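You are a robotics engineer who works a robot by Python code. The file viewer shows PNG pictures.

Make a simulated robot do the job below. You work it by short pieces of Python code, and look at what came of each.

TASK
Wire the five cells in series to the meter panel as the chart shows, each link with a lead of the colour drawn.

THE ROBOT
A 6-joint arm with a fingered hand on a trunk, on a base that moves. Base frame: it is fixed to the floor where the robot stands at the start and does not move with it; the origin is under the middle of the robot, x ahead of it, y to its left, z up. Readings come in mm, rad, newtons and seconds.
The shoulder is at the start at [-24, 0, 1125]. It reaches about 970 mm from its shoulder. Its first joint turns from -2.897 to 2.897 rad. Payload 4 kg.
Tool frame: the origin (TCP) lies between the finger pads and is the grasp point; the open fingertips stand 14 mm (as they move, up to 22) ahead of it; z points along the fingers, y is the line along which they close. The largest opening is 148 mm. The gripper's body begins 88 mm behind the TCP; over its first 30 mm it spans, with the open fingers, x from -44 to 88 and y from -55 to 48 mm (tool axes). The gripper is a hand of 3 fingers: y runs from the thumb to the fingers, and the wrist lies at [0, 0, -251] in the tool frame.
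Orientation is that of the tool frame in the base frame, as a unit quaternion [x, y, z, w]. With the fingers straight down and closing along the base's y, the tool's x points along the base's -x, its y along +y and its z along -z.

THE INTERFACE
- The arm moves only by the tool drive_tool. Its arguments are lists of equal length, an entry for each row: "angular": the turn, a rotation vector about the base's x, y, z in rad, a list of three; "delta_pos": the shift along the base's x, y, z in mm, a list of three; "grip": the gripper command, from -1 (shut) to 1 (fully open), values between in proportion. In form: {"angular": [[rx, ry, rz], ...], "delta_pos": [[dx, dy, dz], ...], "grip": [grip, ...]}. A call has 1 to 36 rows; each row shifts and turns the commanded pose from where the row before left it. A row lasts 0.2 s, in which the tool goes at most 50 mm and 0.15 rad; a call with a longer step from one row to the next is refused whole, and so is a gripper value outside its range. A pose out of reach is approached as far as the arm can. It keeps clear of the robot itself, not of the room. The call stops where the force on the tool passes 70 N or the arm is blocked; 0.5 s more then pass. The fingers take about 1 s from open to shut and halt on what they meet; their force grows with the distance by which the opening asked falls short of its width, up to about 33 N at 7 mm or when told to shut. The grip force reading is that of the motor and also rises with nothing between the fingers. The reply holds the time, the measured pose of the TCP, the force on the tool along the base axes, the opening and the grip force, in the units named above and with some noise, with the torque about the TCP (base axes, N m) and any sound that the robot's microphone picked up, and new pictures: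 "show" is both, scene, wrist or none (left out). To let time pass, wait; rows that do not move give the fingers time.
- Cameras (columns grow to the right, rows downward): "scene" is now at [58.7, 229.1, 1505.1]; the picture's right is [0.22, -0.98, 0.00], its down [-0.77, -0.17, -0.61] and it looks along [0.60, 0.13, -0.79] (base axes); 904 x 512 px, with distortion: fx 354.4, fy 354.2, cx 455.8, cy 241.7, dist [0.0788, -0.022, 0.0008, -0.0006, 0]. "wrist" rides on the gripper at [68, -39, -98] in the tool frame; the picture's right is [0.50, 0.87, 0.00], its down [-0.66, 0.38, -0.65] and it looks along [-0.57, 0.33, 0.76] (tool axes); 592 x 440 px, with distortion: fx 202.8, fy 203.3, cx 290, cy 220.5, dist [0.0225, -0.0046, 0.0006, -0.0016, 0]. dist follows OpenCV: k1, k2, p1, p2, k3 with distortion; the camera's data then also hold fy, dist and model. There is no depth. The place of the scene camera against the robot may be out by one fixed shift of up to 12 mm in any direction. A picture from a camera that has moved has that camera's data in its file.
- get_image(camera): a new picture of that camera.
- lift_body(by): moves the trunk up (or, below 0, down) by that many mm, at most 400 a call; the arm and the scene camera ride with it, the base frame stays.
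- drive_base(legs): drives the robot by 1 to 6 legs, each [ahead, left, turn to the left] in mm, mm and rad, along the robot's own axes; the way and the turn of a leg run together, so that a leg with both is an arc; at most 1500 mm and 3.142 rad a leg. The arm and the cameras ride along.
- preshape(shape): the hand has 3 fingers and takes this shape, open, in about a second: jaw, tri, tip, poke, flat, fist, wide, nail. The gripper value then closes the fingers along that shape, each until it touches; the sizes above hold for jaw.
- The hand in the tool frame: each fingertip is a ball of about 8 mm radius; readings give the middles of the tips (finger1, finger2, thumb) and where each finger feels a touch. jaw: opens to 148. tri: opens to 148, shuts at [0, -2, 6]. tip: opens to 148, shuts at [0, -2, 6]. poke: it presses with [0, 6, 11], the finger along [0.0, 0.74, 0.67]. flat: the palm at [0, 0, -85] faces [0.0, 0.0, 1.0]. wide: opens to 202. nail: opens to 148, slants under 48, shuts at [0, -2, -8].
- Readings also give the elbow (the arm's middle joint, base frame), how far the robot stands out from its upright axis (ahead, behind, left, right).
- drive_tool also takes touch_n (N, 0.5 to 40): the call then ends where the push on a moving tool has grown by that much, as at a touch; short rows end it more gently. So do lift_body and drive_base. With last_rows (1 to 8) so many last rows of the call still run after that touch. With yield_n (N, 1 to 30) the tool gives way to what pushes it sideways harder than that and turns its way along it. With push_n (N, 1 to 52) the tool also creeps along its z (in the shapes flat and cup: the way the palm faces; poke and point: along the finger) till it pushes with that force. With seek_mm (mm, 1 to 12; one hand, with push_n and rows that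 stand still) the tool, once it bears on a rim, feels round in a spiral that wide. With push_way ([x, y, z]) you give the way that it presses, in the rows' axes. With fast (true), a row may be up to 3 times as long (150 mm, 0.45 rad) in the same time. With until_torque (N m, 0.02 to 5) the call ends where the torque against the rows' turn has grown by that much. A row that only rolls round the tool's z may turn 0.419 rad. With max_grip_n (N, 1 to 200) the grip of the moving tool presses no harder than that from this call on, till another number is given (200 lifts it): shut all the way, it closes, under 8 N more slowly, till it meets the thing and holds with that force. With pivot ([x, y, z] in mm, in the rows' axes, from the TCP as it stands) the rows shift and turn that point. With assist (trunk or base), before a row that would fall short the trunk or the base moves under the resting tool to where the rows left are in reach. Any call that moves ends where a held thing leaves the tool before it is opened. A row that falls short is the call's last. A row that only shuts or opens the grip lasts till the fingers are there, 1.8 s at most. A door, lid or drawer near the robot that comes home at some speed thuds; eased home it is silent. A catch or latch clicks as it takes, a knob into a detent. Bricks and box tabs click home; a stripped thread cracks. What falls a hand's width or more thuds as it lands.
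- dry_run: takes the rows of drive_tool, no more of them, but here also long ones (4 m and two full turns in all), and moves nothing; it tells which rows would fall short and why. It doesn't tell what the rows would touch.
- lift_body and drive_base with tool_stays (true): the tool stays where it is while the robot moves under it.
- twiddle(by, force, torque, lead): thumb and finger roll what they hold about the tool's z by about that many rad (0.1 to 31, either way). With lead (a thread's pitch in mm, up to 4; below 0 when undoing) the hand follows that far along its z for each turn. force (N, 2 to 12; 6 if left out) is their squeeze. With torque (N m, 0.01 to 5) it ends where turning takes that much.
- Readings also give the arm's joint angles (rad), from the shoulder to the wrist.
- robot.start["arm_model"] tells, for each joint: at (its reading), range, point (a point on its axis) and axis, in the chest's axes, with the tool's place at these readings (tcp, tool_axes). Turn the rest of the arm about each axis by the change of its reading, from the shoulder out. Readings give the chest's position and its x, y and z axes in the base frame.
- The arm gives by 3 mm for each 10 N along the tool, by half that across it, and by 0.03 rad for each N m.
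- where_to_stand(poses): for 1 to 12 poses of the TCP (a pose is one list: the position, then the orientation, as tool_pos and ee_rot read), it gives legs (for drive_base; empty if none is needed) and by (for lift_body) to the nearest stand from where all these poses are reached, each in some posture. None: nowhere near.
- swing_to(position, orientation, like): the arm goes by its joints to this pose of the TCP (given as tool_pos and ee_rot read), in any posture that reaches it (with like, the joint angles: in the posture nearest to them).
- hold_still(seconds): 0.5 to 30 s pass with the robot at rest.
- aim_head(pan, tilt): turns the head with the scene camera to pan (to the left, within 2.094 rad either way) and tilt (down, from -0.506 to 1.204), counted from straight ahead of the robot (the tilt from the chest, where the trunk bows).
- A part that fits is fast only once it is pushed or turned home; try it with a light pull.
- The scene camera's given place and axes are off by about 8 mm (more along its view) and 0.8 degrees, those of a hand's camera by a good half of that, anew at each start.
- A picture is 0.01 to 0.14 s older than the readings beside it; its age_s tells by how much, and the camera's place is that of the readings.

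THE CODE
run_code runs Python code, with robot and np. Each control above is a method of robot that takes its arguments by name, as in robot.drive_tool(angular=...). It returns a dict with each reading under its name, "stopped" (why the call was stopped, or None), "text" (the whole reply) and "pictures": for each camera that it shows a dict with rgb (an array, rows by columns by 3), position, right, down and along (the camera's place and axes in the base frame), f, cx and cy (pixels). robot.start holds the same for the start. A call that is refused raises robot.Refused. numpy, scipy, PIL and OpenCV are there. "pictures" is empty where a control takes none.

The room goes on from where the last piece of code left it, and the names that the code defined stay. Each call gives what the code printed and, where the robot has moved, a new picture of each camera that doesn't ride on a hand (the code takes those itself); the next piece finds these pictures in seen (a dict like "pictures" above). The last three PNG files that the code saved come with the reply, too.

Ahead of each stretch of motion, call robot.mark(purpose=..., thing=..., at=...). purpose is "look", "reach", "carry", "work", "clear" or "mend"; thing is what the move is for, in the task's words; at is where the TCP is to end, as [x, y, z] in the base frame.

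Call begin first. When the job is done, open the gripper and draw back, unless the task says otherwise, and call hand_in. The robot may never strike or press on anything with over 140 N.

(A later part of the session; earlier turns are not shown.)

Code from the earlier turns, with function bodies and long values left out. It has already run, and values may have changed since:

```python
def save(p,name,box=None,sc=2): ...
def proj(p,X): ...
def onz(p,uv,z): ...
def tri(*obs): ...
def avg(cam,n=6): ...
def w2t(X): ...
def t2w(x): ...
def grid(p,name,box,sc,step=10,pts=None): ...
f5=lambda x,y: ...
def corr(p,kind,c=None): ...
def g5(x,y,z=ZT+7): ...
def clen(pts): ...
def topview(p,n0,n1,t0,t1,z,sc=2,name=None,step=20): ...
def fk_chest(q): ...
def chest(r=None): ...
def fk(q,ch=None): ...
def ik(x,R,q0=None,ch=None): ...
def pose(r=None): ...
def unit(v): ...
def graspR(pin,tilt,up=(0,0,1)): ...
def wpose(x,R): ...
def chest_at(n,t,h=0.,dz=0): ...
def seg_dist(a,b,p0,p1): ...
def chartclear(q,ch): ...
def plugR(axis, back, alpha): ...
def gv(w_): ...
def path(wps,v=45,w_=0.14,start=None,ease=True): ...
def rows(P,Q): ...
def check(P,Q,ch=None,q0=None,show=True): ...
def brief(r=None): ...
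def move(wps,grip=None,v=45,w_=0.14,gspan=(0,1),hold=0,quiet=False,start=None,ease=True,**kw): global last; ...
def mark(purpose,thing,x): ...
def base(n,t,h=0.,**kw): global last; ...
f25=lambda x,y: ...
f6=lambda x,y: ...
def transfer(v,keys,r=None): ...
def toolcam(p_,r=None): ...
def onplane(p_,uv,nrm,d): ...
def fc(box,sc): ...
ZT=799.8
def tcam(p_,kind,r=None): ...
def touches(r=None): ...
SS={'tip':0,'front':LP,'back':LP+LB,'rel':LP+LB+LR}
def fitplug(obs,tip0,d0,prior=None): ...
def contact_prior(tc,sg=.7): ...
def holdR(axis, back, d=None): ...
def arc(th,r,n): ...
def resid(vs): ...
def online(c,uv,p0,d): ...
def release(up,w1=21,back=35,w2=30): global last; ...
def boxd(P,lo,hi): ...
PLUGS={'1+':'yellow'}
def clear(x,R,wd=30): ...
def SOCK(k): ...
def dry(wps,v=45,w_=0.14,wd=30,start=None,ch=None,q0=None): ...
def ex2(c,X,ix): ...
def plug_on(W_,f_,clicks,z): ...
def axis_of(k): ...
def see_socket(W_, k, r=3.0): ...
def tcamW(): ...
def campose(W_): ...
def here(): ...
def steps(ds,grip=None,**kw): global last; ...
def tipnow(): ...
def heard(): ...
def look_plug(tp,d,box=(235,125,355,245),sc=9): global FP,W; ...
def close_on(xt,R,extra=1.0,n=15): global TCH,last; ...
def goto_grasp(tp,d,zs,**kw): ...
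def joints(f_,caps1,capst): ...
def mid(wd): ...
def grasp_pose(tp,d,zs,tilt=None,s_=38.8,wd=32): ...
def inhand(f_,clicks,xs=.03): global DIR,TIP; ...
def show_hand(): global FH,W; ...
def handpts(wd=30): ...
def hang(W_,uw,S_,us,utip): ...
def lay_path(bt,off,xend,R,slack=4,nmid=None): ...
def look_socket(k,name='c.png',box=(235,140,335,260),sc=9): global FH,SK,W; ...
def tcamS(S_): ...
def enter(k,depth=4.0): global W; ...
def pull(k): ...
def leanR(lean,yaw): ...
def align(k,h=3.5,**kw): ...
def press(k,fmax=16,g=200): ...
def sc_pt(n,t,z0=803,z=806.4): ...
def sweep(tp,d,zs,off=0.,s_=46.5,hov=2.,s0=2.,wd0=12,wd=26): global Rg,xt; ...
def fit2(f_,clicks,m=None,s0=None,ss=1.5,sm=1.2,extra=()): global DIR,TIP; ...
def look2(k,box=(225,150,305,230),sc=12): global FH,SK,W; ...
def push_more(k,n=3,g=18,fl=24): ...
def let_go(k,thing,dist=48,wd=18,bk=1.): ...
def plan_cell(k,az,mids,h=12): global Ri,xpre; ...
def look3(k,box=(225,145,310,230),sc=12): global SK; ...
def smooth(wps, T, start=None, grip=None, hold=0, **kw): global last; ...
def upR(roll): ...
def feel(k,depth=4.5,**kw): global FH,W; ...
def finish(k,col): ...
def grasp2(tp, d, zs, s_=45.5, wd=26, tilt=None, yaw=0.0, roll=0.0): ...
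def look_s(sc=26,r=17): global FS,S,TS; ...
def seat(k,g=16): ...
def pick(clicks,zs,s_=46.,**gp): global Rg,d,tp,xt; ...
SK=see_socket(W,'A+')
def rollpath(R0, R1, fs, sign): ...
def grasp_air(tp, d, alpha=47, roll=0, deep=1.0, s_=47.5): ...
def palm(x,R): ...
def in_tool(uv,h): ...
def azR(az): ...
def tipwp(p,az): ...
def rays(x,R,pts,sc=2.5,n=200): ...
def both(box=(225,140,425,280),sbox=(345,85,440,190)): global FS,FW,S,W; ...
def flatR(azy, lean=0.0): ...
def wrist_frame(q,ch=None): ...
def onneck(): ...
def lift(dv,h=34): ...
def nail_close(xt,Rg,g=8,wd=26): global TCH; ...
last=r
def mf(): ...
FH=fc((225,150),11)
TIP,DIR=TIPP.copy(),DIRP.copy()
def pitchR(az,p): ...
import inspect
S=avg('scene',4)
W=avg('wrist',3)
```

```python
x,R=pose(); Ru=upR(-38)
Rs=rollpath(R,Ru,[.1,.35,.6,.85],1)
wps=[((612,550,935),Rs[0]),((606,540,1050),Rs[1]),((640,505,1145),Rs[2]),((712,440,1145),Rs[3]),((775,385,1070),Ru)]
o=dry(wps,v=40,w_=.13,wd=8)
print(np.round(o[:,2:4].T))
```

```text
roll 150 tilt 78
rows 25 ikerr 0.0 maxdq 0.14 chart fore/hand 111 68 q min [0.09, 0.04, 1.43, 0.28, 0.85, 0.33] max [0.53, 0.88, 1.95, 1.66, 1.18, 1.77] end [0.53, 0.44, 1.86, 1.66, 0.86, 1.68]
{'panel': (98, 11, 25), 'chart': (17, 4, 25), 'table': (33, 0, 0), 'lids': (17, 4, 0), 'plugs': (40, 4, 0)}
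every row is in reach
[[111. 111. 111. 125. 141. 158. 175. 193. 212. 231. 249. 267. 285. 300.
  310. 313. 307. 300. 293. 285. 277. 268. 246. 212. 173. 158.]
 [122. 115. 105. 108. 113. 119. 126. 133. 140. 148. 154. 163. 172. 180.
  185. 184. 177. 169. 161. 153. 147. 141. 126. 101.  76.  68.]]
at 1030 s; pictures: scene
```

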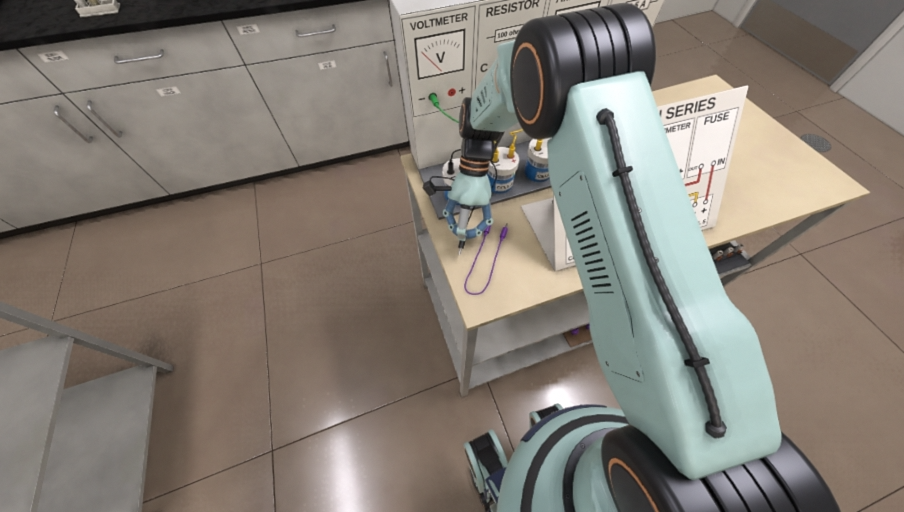

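```python
wps=[((612,550,935),Rs[0]),((606,540,1050),Rs[1]),((640,505,1145),Rs[2]),((716,440,1148),Rs[3]),((786,386,1080),Ru)]
o=dry(wps,v=40,w_=.13,wd=8)
mark('carry','black lead to socket A',SOCK('A')+[-9,0,0]-Ru@TIP)
move(wps,v=36,w_=.12,hold=1)
W=avg('wrist',3); save(W,'w.png',(0,0,592,440),2); show_hand()
```

```text
rows 25 ikerr 0.0 maxdq 0.13 chart fore/hand 111 83 q min [0.09, 0.04, 1.43, 0.28, 0.85, 0.33] max [0.52, 0.88, 1.94, 1.63, 1.18, 1.79] end [0.52, 0.44, 1.82, 1.63, 0.85, 1.73]
{'panel': (87, 11, 25), 'chart': (32, 4, 25), 'table': (33, 0, 0), 'lids': (17, 4, 0), 'plugs': (40, 4, 0)}
every row is in reach
t=1036.0 x [ 789.1   385.25 1079.5 ] z [0.782, 0.382, -0.493] y [-0.624, 0.498, -0.602] F [0.19 0.12 0.9 ] w 6.2 gf 9.3 tips [[9.4, 3.9, -8.9], [-9.4, 4.1, -9.2], [-0.1, -7.9, -10.9]] stop None
  | touch: [[2.5, 3.2, -4.4], [-2.8, 3.3, -4.2], [0.5, -2.6, -6.9]]
  | joints allow a turn about the tool's z of: [1.222, -4.712]
  | stops so far: 1
at 1036 s; pictures: scene, w.png, c.png
```

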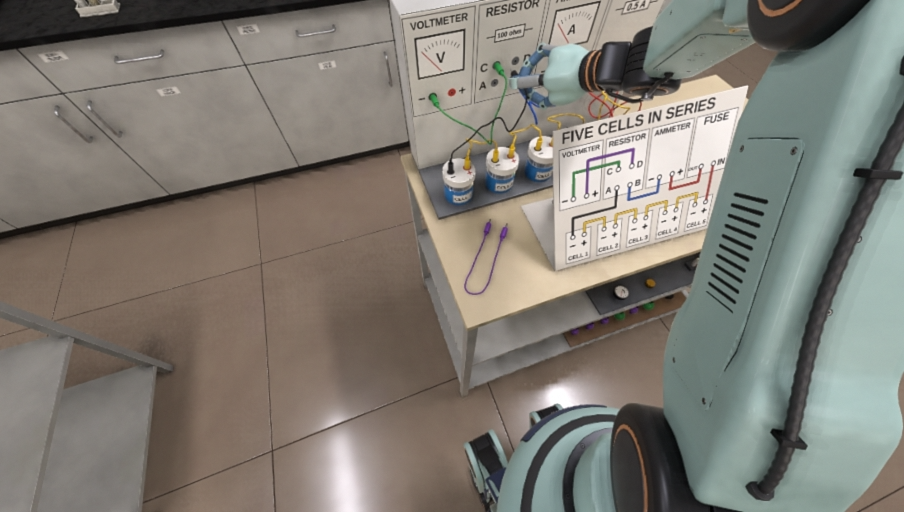

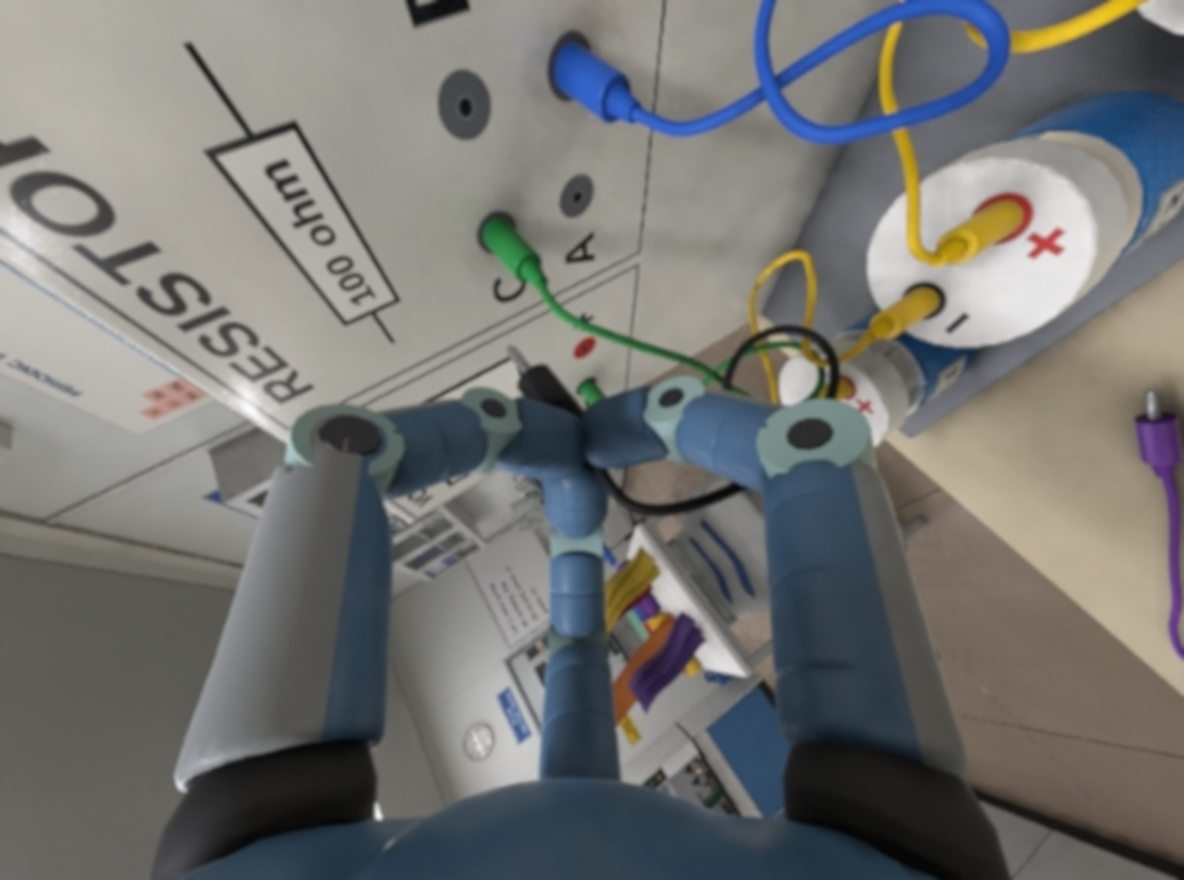

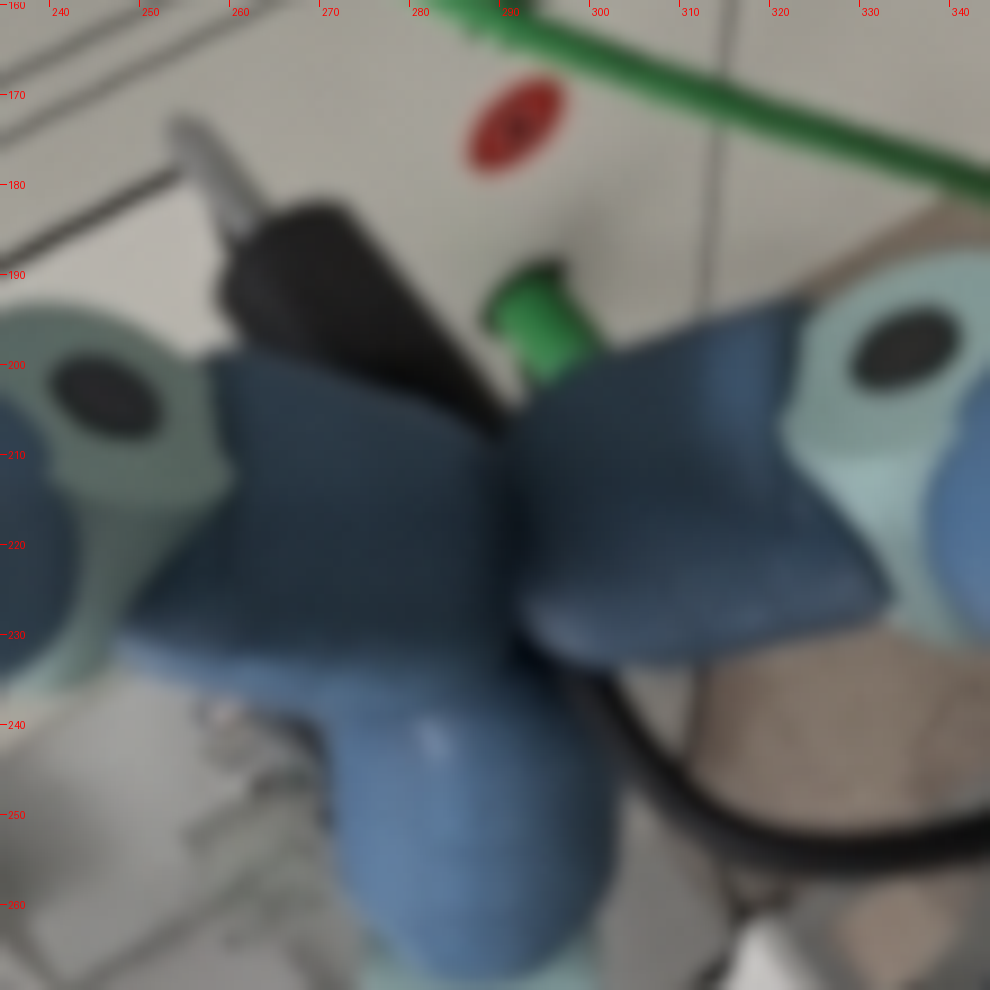

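```python
fit2(FH,{'tip':(180,120),'front':(282,255)},s0=47.5,ss=.8)
S=avg('scene',5); grid(S,'s.png',(420,30,590,170),6,10)
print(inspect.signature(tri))
cw=corr(W,'w'); cs=corr(S,'s')
# green cord in the wrist picture (2x picture), rays projected in the scene picture for n = 800..860
for uv in [(540,280),(560,312),(585,325),(640,347),(700,363)]:
    u=np.array(uv)/2-.5; p0=w2t(cw['position']); p1=w2t(onz(cw,u,900.)); dr=unit(p1-p0)*np.sign((p1-p0)[0])
    print(uv,[(n_,np.round(p0+dr*(n_-p0[0])/dr[0]).tolist()[1:],np.round(proj(cs,t2w(p0+dr*(n_-p0[0])/dr[0]))[0]).tolist()) for n_ in (815,830,845,860)])
```

```text
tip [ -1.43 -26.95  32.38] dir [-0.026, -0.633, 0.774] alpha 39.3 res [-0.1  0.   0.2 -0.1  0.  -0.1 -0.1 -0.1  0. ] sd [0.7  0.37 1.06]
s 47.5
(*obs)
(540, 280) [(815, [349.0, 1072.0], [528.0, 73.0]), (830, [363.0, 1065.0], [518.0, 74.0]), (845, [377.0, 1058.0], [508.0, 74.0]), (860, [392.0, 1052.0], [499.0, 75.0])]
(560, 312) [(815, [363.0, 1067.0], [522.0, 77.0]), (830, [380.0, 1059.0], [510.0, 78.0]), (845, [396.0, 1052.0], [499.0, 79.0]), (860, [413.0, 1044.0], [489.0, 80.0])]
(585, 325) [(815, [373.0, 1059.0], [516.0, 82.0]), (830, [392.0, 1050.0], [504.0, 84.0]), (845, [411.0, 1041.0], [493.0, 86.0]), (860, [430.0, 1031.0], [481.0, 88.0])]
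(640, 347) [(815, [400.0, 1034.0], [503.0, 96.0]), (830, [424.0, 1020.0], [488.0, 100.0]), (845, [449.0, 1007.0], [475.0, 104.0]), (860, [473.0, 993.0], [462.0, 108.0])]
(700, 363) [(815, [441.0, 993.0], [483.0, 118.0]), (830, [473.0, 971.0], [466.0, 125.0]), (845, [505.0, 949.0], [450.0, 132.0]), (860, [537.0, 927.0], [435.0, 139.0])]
at 1036 s; pictures: s.png
```

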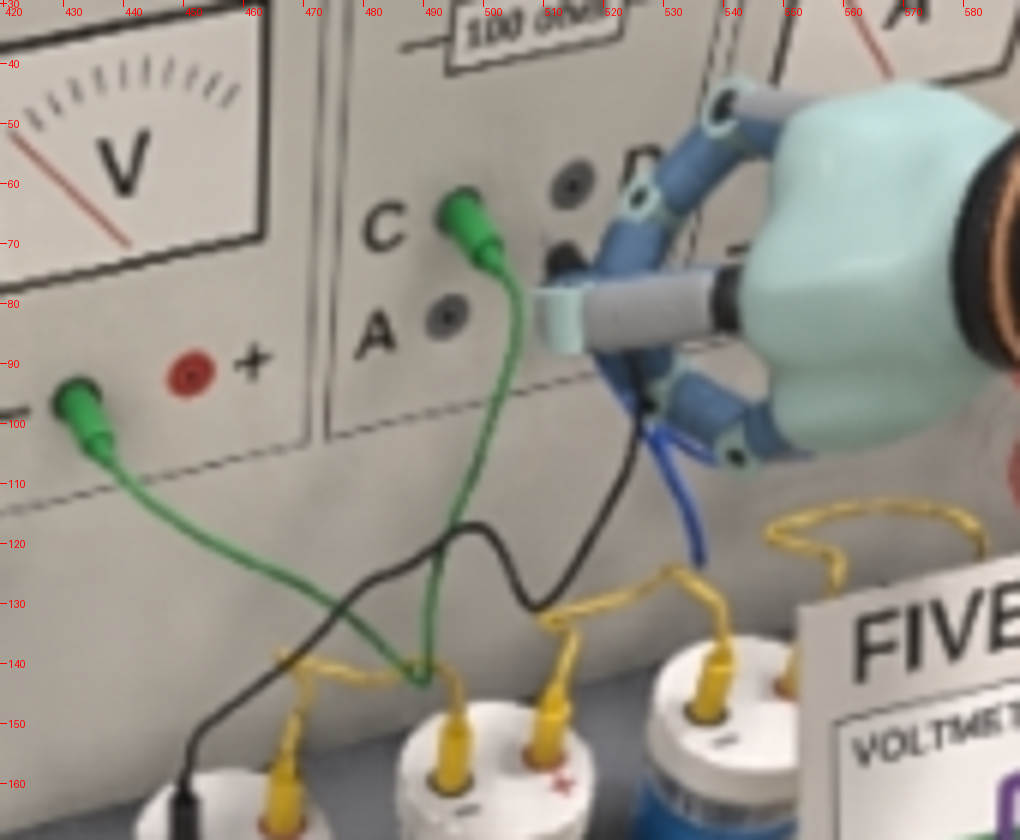

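```python
Ru=upR(-38); xp=SOCK('A')+[-9,0,0]-Ru@TIP; print(xp)
GC=np.array([[850,386,1054],[840,389,1054],[828,390,1051],[817,403,1032],[805,425,1005]])
GC=np.array([np.interp(np.linspace(0,4,30),np.arange(5),GC[:,i]) for i in range(3)]).T
def cordclear(wps,C,v=12):
    P,Q=path(wps,v,.05); o=[]
    for x,R in zip(P,Q.as_matrix()):
        H=handpts(8); Hs=[]
        for f in range(3):
            for j in range(4):
                for u in np.linspace(0,1,4): Hs.append(H[5*f+j]*(1-u)+H[5*f+j+1]*u)
        Hs=np.array(Hs+[[*(TIP-DIR*s_),r_] for s_,r_ in ((0,2),(8,2),(18,6),(28,6),(38,6))])
        D=np.linalg.norm((x+Hs[:,:3]@R.T)[:,None]-C[None],axis=2)-Hs[:,3:4]-1.5; i=np.unravel_index(D.argmin(),D.shape); o.append((round(D.min()),int(i[0])))
    return o
for mid_ in [(800,368,1040),(806,366,1035),(810,372,1030),(798,375,1040)]:
    wps=[(mid_,Ru),((826,378,1019),Ru),(xp,Ru)]
    o=dry(wps,v=12,wd=8); print(cordclear(wps,GC))
```

```text
[ 838.3   385.15 1014.1 ]
rows 10 ikerr 0.0 maxdq 0.03 chart fore/hand 81 53 q min [0.47, 0.45, 1.65, 1.63, 0.81, 1.7] max [0.54, 0.65, 1.81, 1.69, 0.86, 1.73] end [0.47, 0.65, 1.65, 1.69, 0.81, 1.71]
{'panel': (35, 11, 10), 'chart': (17, 18, 6), 'table': (181, 2, 10), 'lids': (82, 2, 10), 'plugs': (13, 11, 10)}
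every row is in reach
[(25, 48), (22, 48), (16, 48), (14, 48), (15, 50), (18, 50), (20, 51), (11, 17), (2, 18), (-7, 18), (-7, 19)]
rows 10 ikerr 0.0 maxdq 0.03 chart fore/hand 81 54 q min [0.47, 0.45, 1.65, 1.63, 0.81, 1.7] max [0.54, 0.65, 1.81, 1.69, 0.86, 1.73] end [0.47, 0.65, 1.65, 1.69, 0.81, 1.71]
{'panel': (35, 11, 10), 'chart': (17, 19, 8), 'table': (181, 2, 10), 'lids': (82, 2, 10), 'plugs': (13, 11, 10)}
every row is in reach
[(25, 48), (22, 48), (17, 48), (15, 48), (16, 50), (19, 50), (21, 17), (12, 18), (2, 18), (-7, 18), (-7, 19)]
rows 9 ikerr 0.0 maxdq 0.03 chart fore/hand 81 53 q min [0.47, 0.45, 1.65, 1.63, 0.81, 1.69] max [0.53, 0.65, 1.81, 1.69, 0.85, 1.73] end [0.47, 0.65, 1.65, 1.69, 0.81, 1.71]
{'panel': (35, 11, 9), 'chart': (17, 19, 7), 'table': (181, 2, 9), 'lids': (82, 2, 9), 'plugs': (13, 11, 9)}
every row is in reach
[(25, 48), (21, 48), (13, 48), (11, 50), (11, 50), (17, 50), (13, 17), (3, 18), (-7, 18), (-7, 19)]
rows 9 ikerr 0.0 maxdq 0.03 chart fore/hand 81 53 q min [0.47, 0.45, 1.65, 1.63, 0.81, 1.68] max [0.53, 0.65, 1.81, 1.69, 0.86, 1.73] end [0.47, 0.65, 1.65, 1.69, 0.81, 1.71]
{'panel': (35, 11, 9), 'chart': (16, 18, 5), 'table': (181, 2, 9), 'lids': (82, 2, 9), 'plugs': (13, 11, 9)}
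every row is in reach
[(25, 48), (21, 48), (12, 48), (9, 48), (11, 50), (15, 50), (12, 17), (3, 18), (-7, 18), (-7, 19)]
at 1036 s; pictures: scene
```

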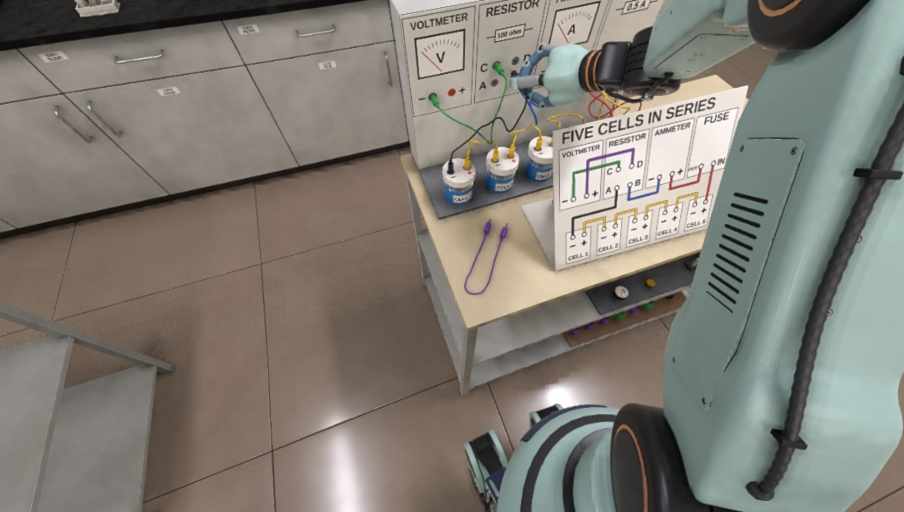

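```python
Ru=upR(-35); xp=SOCK('A')+[-9,0,0]-Ru@TIP
wps=[((806,370,1040),Ru),((827,379,1020),Ru),(xp,Ru)]
o=dry(wps,v=12,wd=8); print(cordclear(wps,GC))
move(wps,v=14,hold=2)
look3('A')
```

```text
rows 9 ikerr 0.0 maxdq 0.03 chart fore/hand 86 58 q min [0.46, 0.45, 1.66, 1.63, 0.77, 1.67] max [0.53, 0.63, 1.81, 1.69, 0.84, 1.73] end [0.46, 0.63, 1.66, 1.69, 0.77, 1.67]
{'panel': (35, 11, 9), 'chart': (22, 19, 8), 'table': (183, 2, 9), 'lids': (84, 2, 9), 'plugs': (11, 11, 9)}
every row is in reach
[(25, 48), (21, 48), (15, 48), (12, 50), (13, 50), (17, 51), (11, 17), (2, 18), (-7, 18), (-8, 19)]
t=1038.1 x [ 837.1   385.75 1015.7 ] z [0.777, 0.362, -0.515] y [-0.629, 0.482, -0.611] F [-0.6  -0.22  0.2 ] w 6.2 gf 8.8 tips [[9.4, 3.9, -8.9], [-9.4, 4.1, -9.2], [-0.1, -7.9, -10.9]] stop None
  | mean force: [0.1, -0.28, -0.23]
  | touch: [[3.3, 3.5, -4.9], [-2.4, 3.6, -4.1], [-0.5, -2.5, -6.1]]
  | joints allow a turn about the tool's z of: [1.222, -4.538]
  | stops so far: 1
socket [ 889.45  386.29 1014.  ] off [ 0.   1.1 -0.6] [[3.3, 3.5, -4.9], [-2.4, 3.6, -4.1], [-0.5, -2.5, -6.1]]
pred [[359.0, 340.0], [498.0, 519.0], [766.0, 865.0], [879.0, 1012.0]] sock [[299.0, 235.0]] tip-SK [-10.61  -1.55   1.47]
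at 1038 s; pictures: scene, c.png
```

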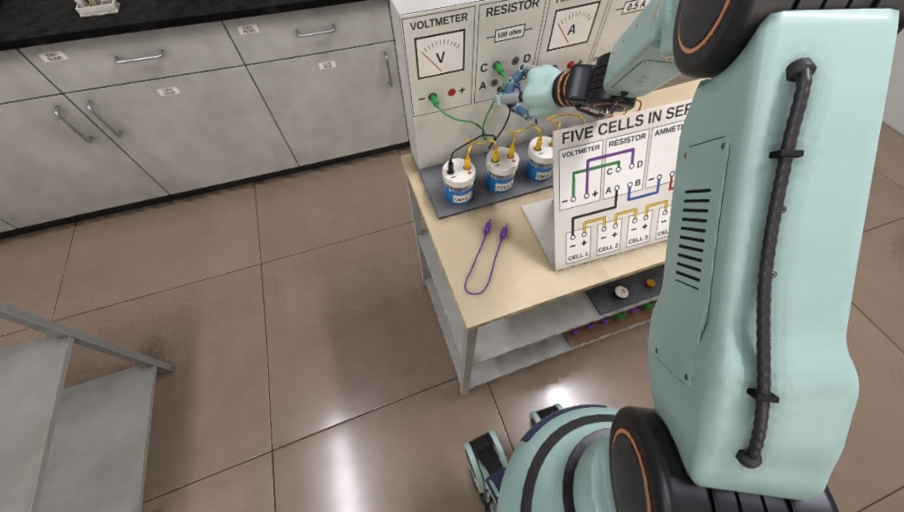

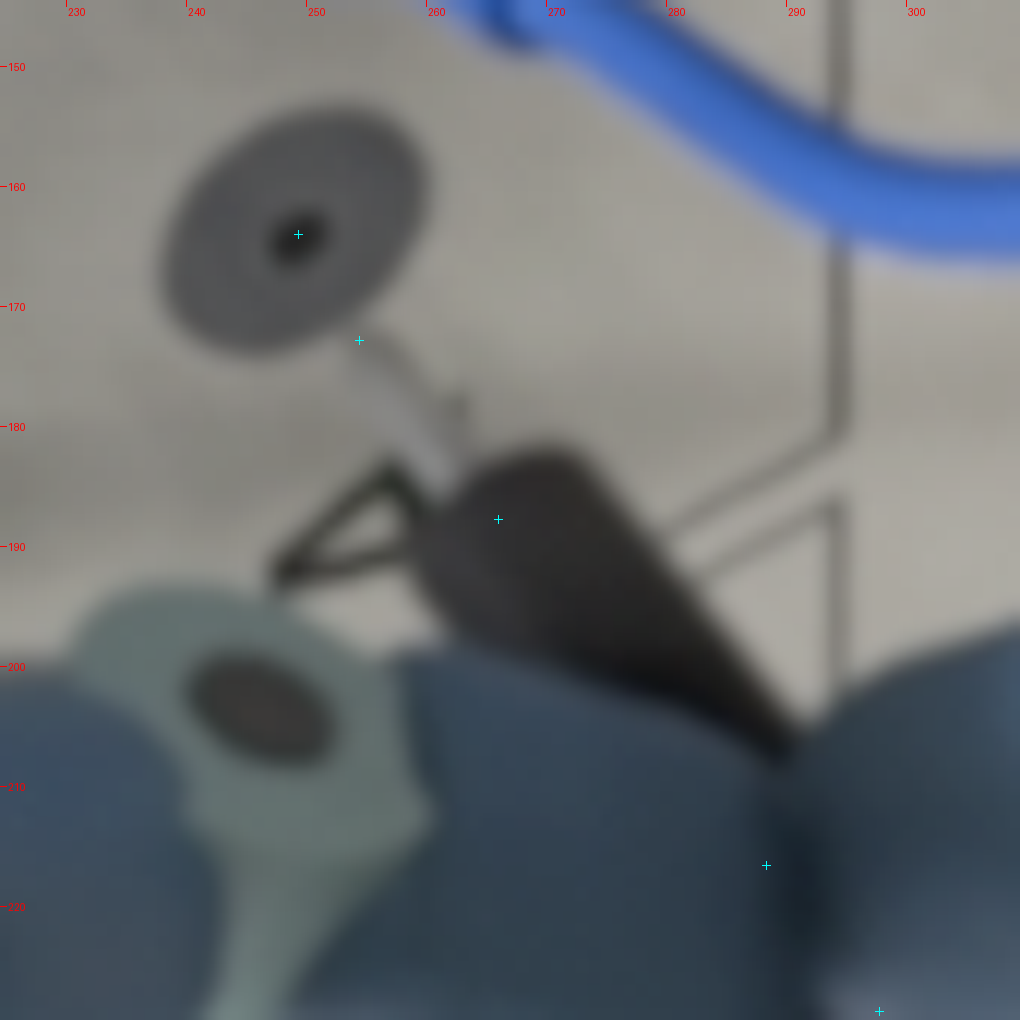

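```python
fit2(FH,{'tip':(361,340),'front':(498,519)},s0=47.5,ss=.8)
mark('work','black lead into socket A',SK+[15.5,0,0]-Ru@TIP)
feel('A')
```

```text
tip [ -1.19 -26.95  32.  ] dir [-0.028, -0.638, 0.77] alpha 39.7 res [-0.1  0.   0.3  0.   0.  -0.1 -0.1 -0.1  0.1] sd [0.7  0.37 1.07]
s 47.6
lat [ 0.    1.88 -1.52] h 10.9
tip-socket [4.13 0.47 1.02] F [-2.68 -0.37 -0.7 ] None [[3.4, 2.9, -3.8], [-3.3, 3.5, -4.1], [-0.3, -2.9, -5.9]]
at 1041 s; pictures: scene, c.png
```

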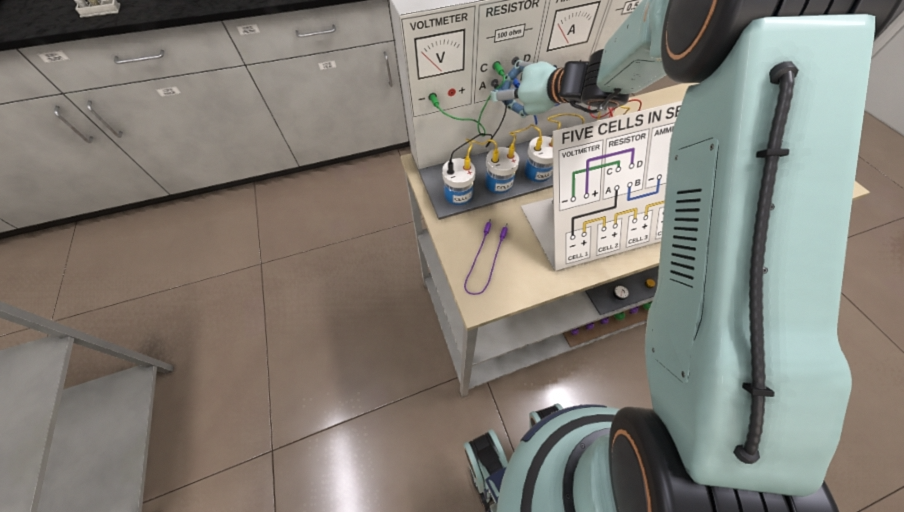

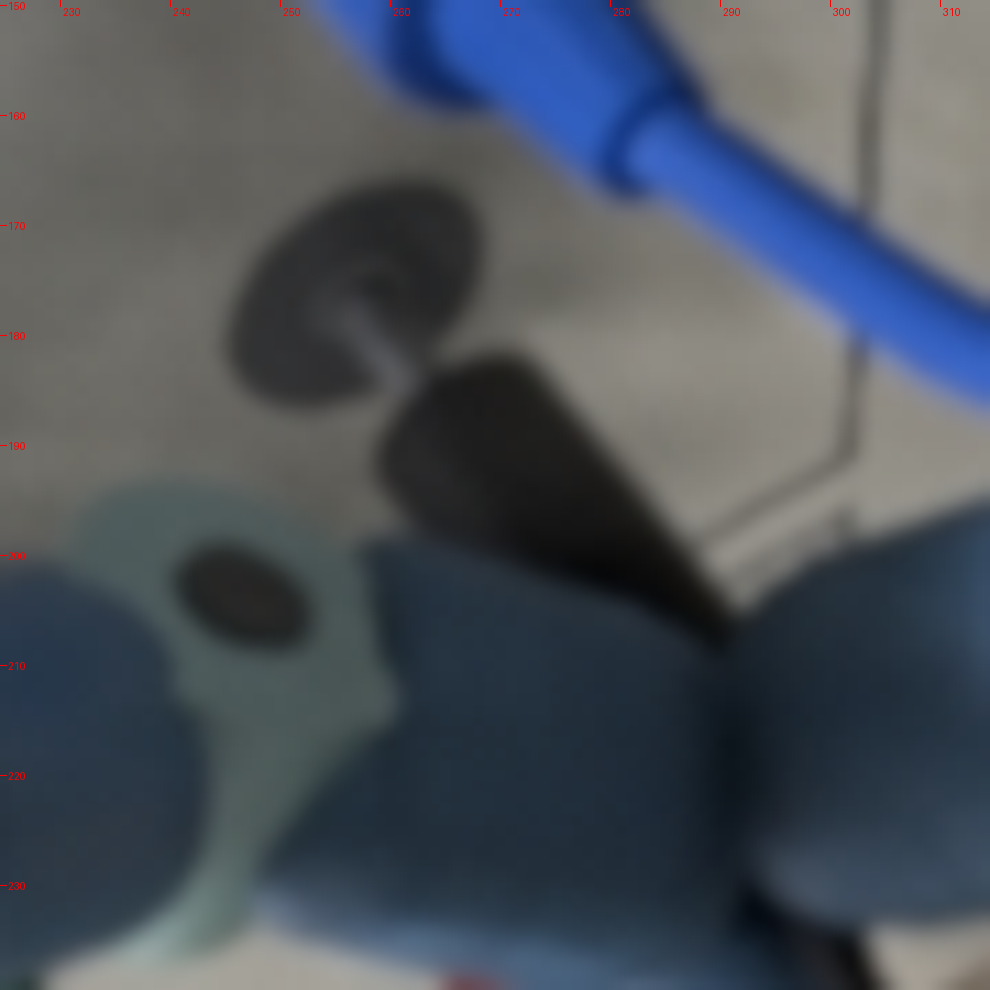

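```python
finish('A','black')
S=avg('scene',4); grid(S,'s.png',(420,20,610,170),5,10)
```

```text
depth 16.3 F [-9.48  0.36  0.3 ] None ['heard: snap'] [[3.5, 3.1, -4.3], [-2.8, 3.3, -4.0], [-0.1, -1.6, -5.6]]
snap True
pull 3.8 N, moved 2.9 []
True
at 1044 s; pictures: scene, w.png, s.png
```

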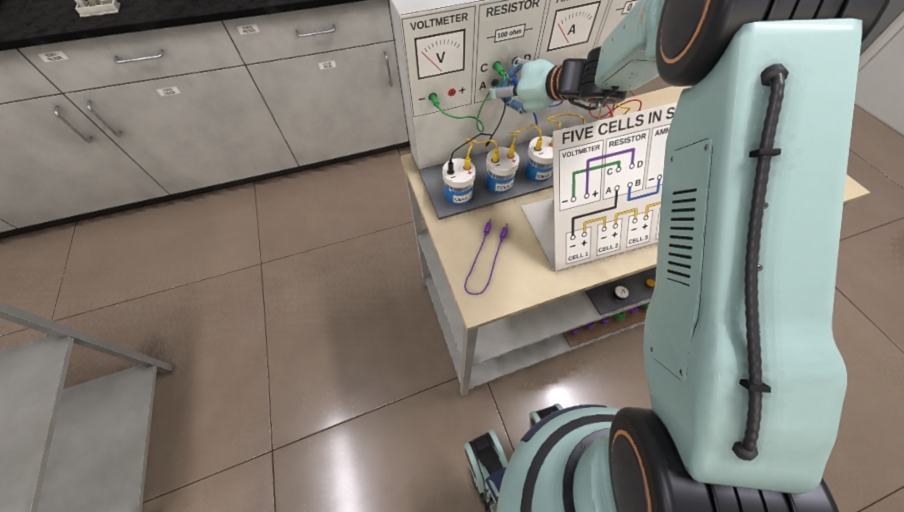

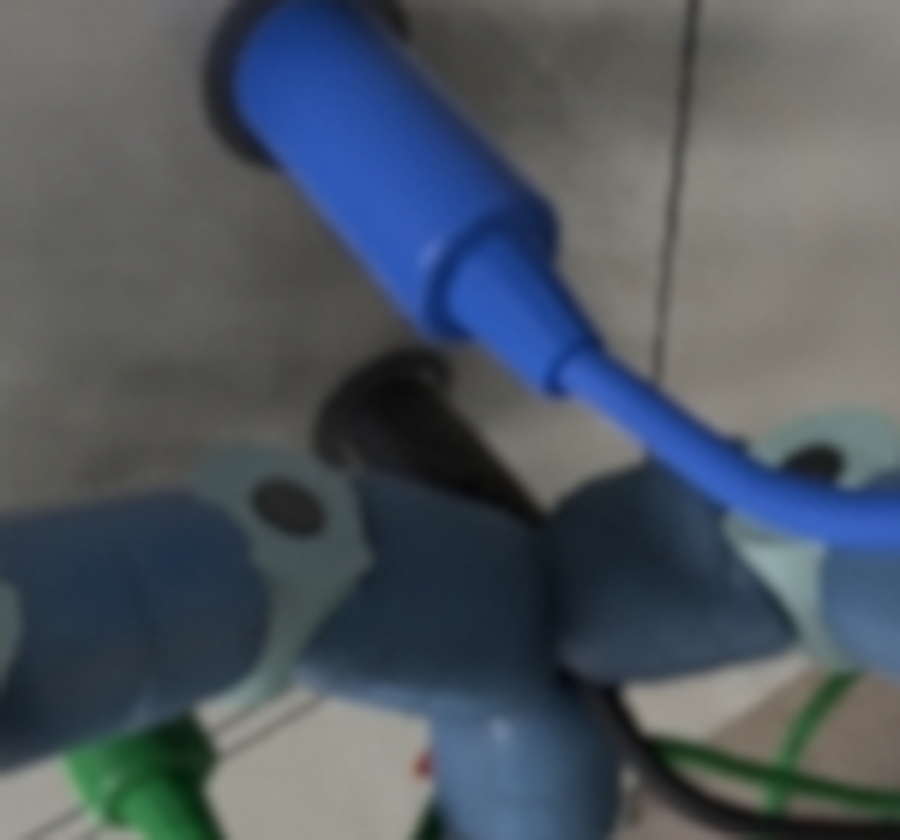

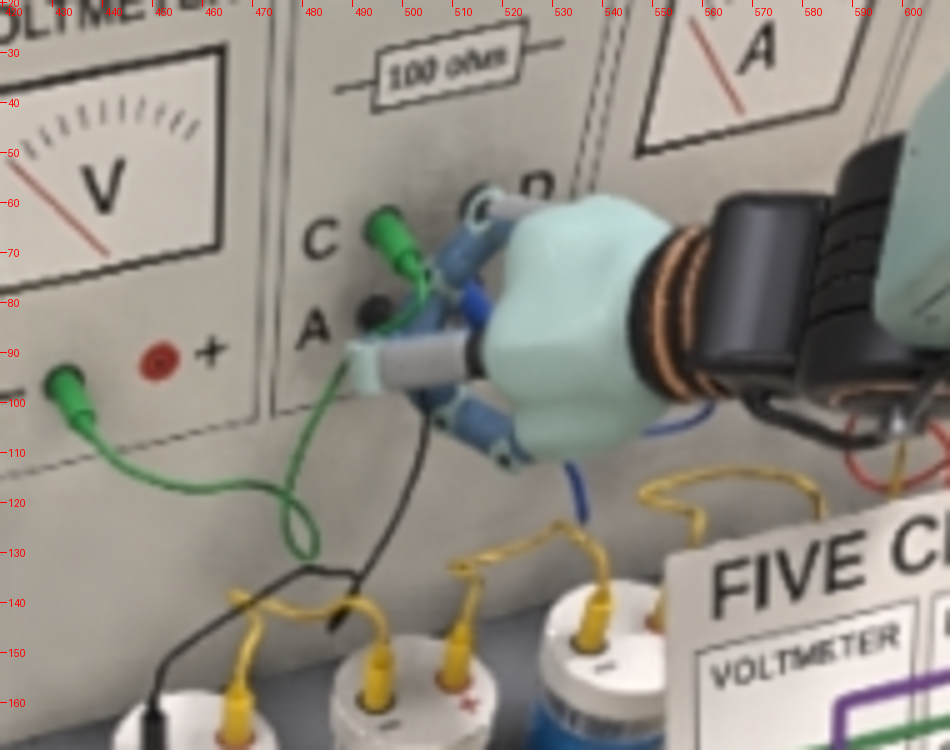

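```python
x,R=pose(); dv=unit(np.array([-1.,0,0])-1.2*R[:,2]); o=dry([(x+dv*18,R),(x+dv*48,R)],v=16,wd=20)
w0=let_go('A','black lead',48,wd=20,bk=1.2); move(w0,v=16)
W=avg('wrist',3); save(W,'w.png',(0,0,592,440),2)
S=avg('scene',4); grid(S,'s.png',(420,0,660,170),4,10)
```

```text
rows 5 ikerr 0.0 maxdq 0.04 chart fore/hand 82 57 q min [0.44, 0.58, 1.58, 1.67, 0.75, 1.65] max [0.49, 0.68, 1.73, 1.68, 0.8, 1.72] end [0.49, 0.58, 1.73, 1.68, 0.8, 1.65]
{'panel': (8, 11, 0), 'chart': (21, 18, 5), 'table': (178, 2, 0), 'lids': (81, 2, 0), 'plugs': (2, 10, 0)}
every row is in reach
t=1047.6 x [ 816.4   379.35 1027.5 ] z [0.781, 0.358, -0.512] y [-0.624, 0.483, -0.614] F [-0.12 -0.39 -0.1 ] w 19.5 gf 0.0 tips [[15.2, 9.1, -8.6], [-14.0, 8.9, -8.0], [-0.3, -17.6, -8.4]] stop None
  | joints allow a turn about the tool's z of: [1.222, -4.538]
  | stops so far: 1
at 1048 s; pictures: scene, w.png, s.png
```

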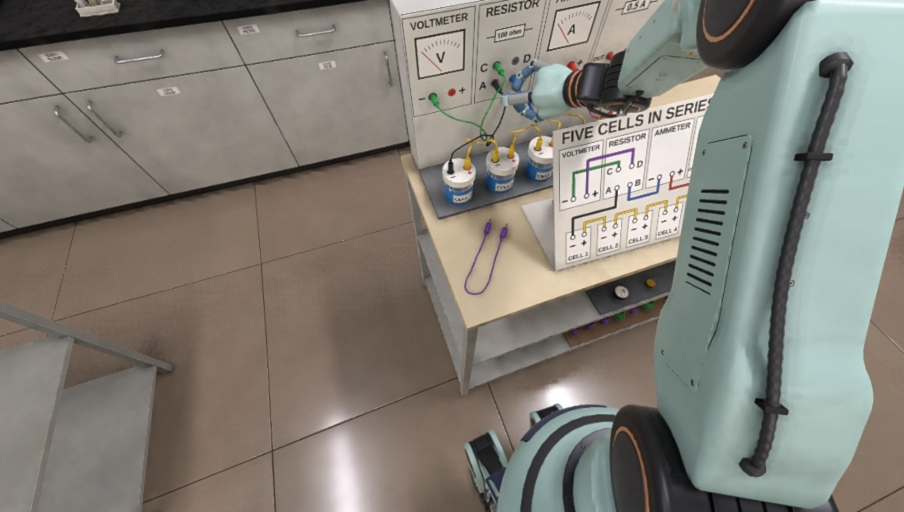

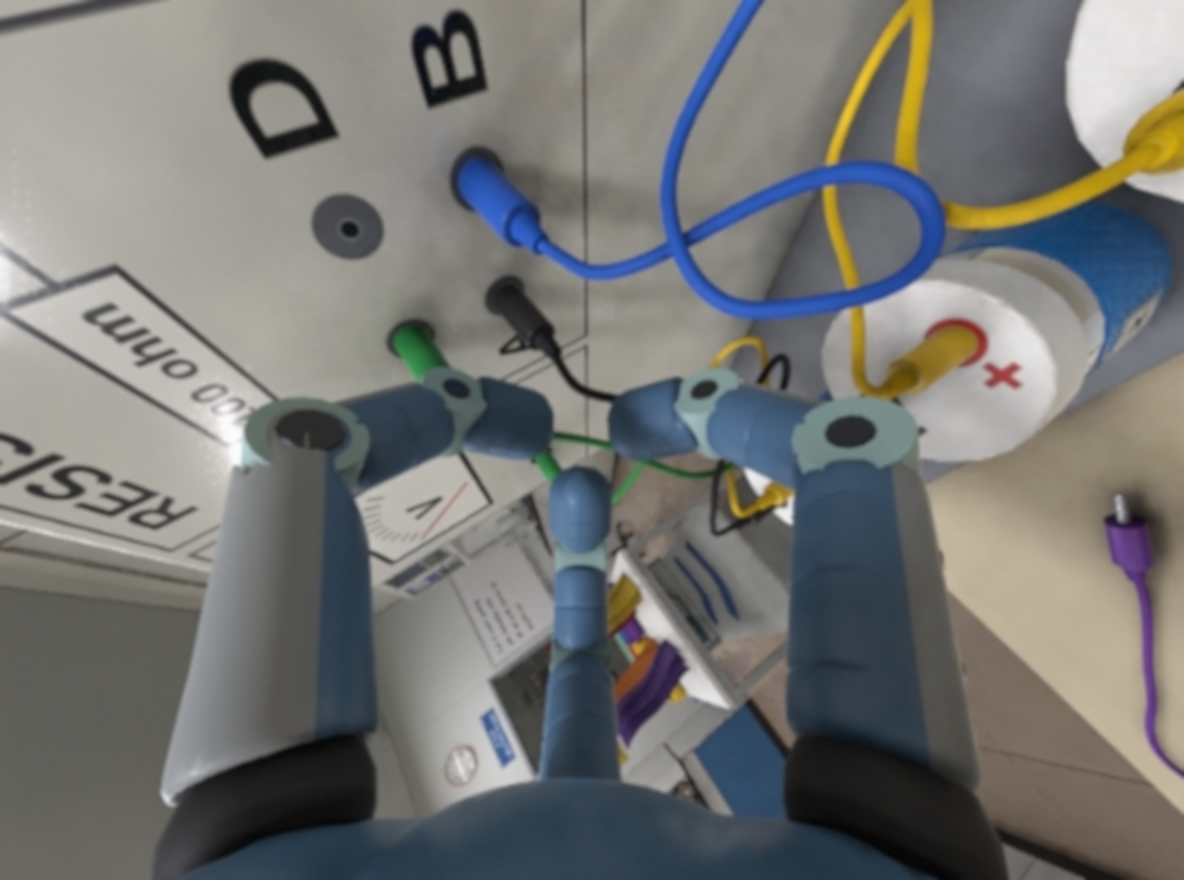

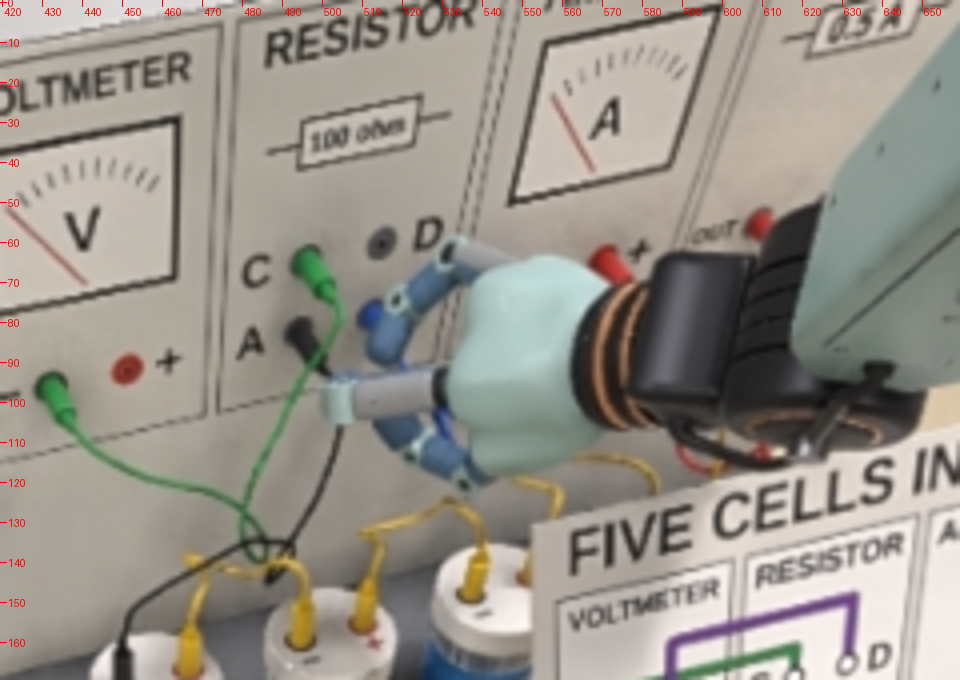

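```python
S=avg('scene',6); topview(corr(S,'s'),480,760,380,620,ZT+5,4,'t.png')
print(SS)
```

```text
{'tip': 0, 'front': 15.5, 'back': 42.0, 'rel': 52.0}
at 1048 s; pictures: t.png
```

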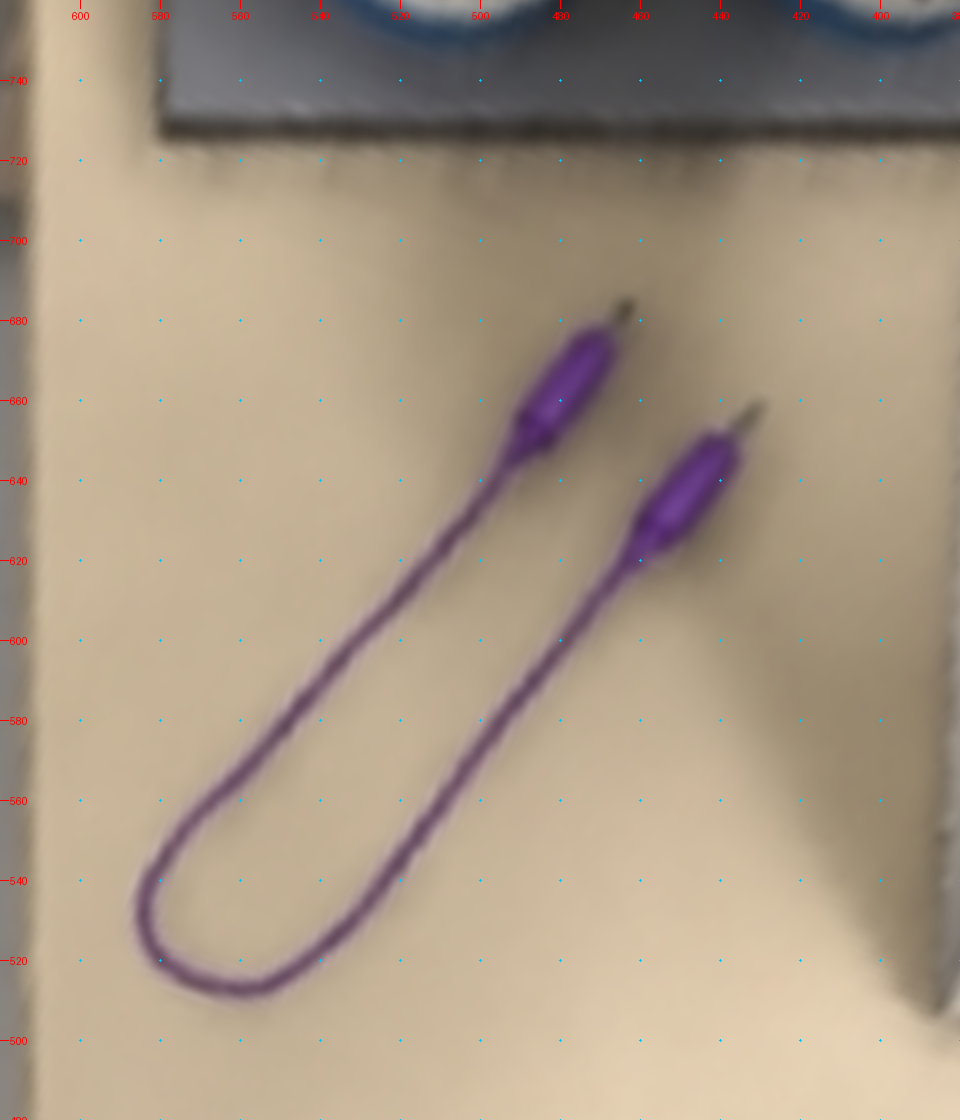

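```python
tp=np.array([685,462,ZT+6.4]); d=unit([42,-31,0.])
xt,Rg=grasp2(tp,d,ZT,s_=46,wd=22,tilt=31,yaw=-5); print(xt,clear(xt,Rg,22))
x,R=pose(); Rs=rollpath(R,Rg,[.12,.45,.8],0)
wps=[((792,390,1075),R),((750,445,1085),Rs[0]),((690,495,1030),Rs[1]),((650,497,930),Rs[2]),(xt+[0,0,45],Rg),(xt+[0,0,11],Rg)]
o=dry(wps,v=42,w_=.13,wd=22); print(np.round(o[:,4:],2).T)
```

```text
[657.38 481.03 805.91] {'panel': (202, 12), 'chart': (33, 15), 'table': (0, 0), 'lids': (60, 12), 'plugs': (88, 12)}
roll 6 tilt 52
rows 13 ikerr 44.6 maxdq 1.80 chart fore/hand 105 57 q min [-0.09, 0.15, 1.74, 1.17, -0.43, 0.78] max [0.5, 0.67, 2.29, 2.86, 0.8, 2.74] end [-0.09, 0.67, 2.12, 1.17, -0.43, 2.74]
{'panel': (53, 11, 0), 'chart': (21, 18, 0), 'table': (11, 0, 13), 'lids': (60, 12, 12), 'plugs': (27, 11, 0)}
would fall short: row 8, 9, 10, 11, 12 (row 8: joint 4 at its end (1 is at the shoulder); short by 20.0 mm and 0.07 rad; another posture of the arm reaches the last pose; with assist the robot looks for a place from which the rows are in reach)
[[ 0.49  0.49  0.5   0.44  0.37  0.27  0.18  0.1   0.09  0.09  0.09 -0.08
  -0.09 -0.09]
 [ 0.58  0.54  0.45  0.34  0.24  0.17  0.15  0.16  0.21  0.28  0.38  0.52
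   0.63  0.67]
 [ 1.74  1.75  1.82  1.94  2.05  2.15  2.22  2.27  2.29  2.27  2.21  2.19
   2.14  2.12]
 [ 1.7   1.68  1.64  1.67  1.72  1.8   2.03  2.61  2.86  2.86  2.86  1.25
   1.23  1.17]
 [ 0.79  0.8   0.8   0.7   0.59  0.41  0.26  0.14  0.11  0.08  0.03 -0.38
  -0.42 -0.43]
 [ 1.64  1.67  1.71  1.71  1.71  1.69  1.52  1.01  0.78  0.8   0.82  2.62
   2.68  2.74]]
at 1048 s; pictures: scene
```

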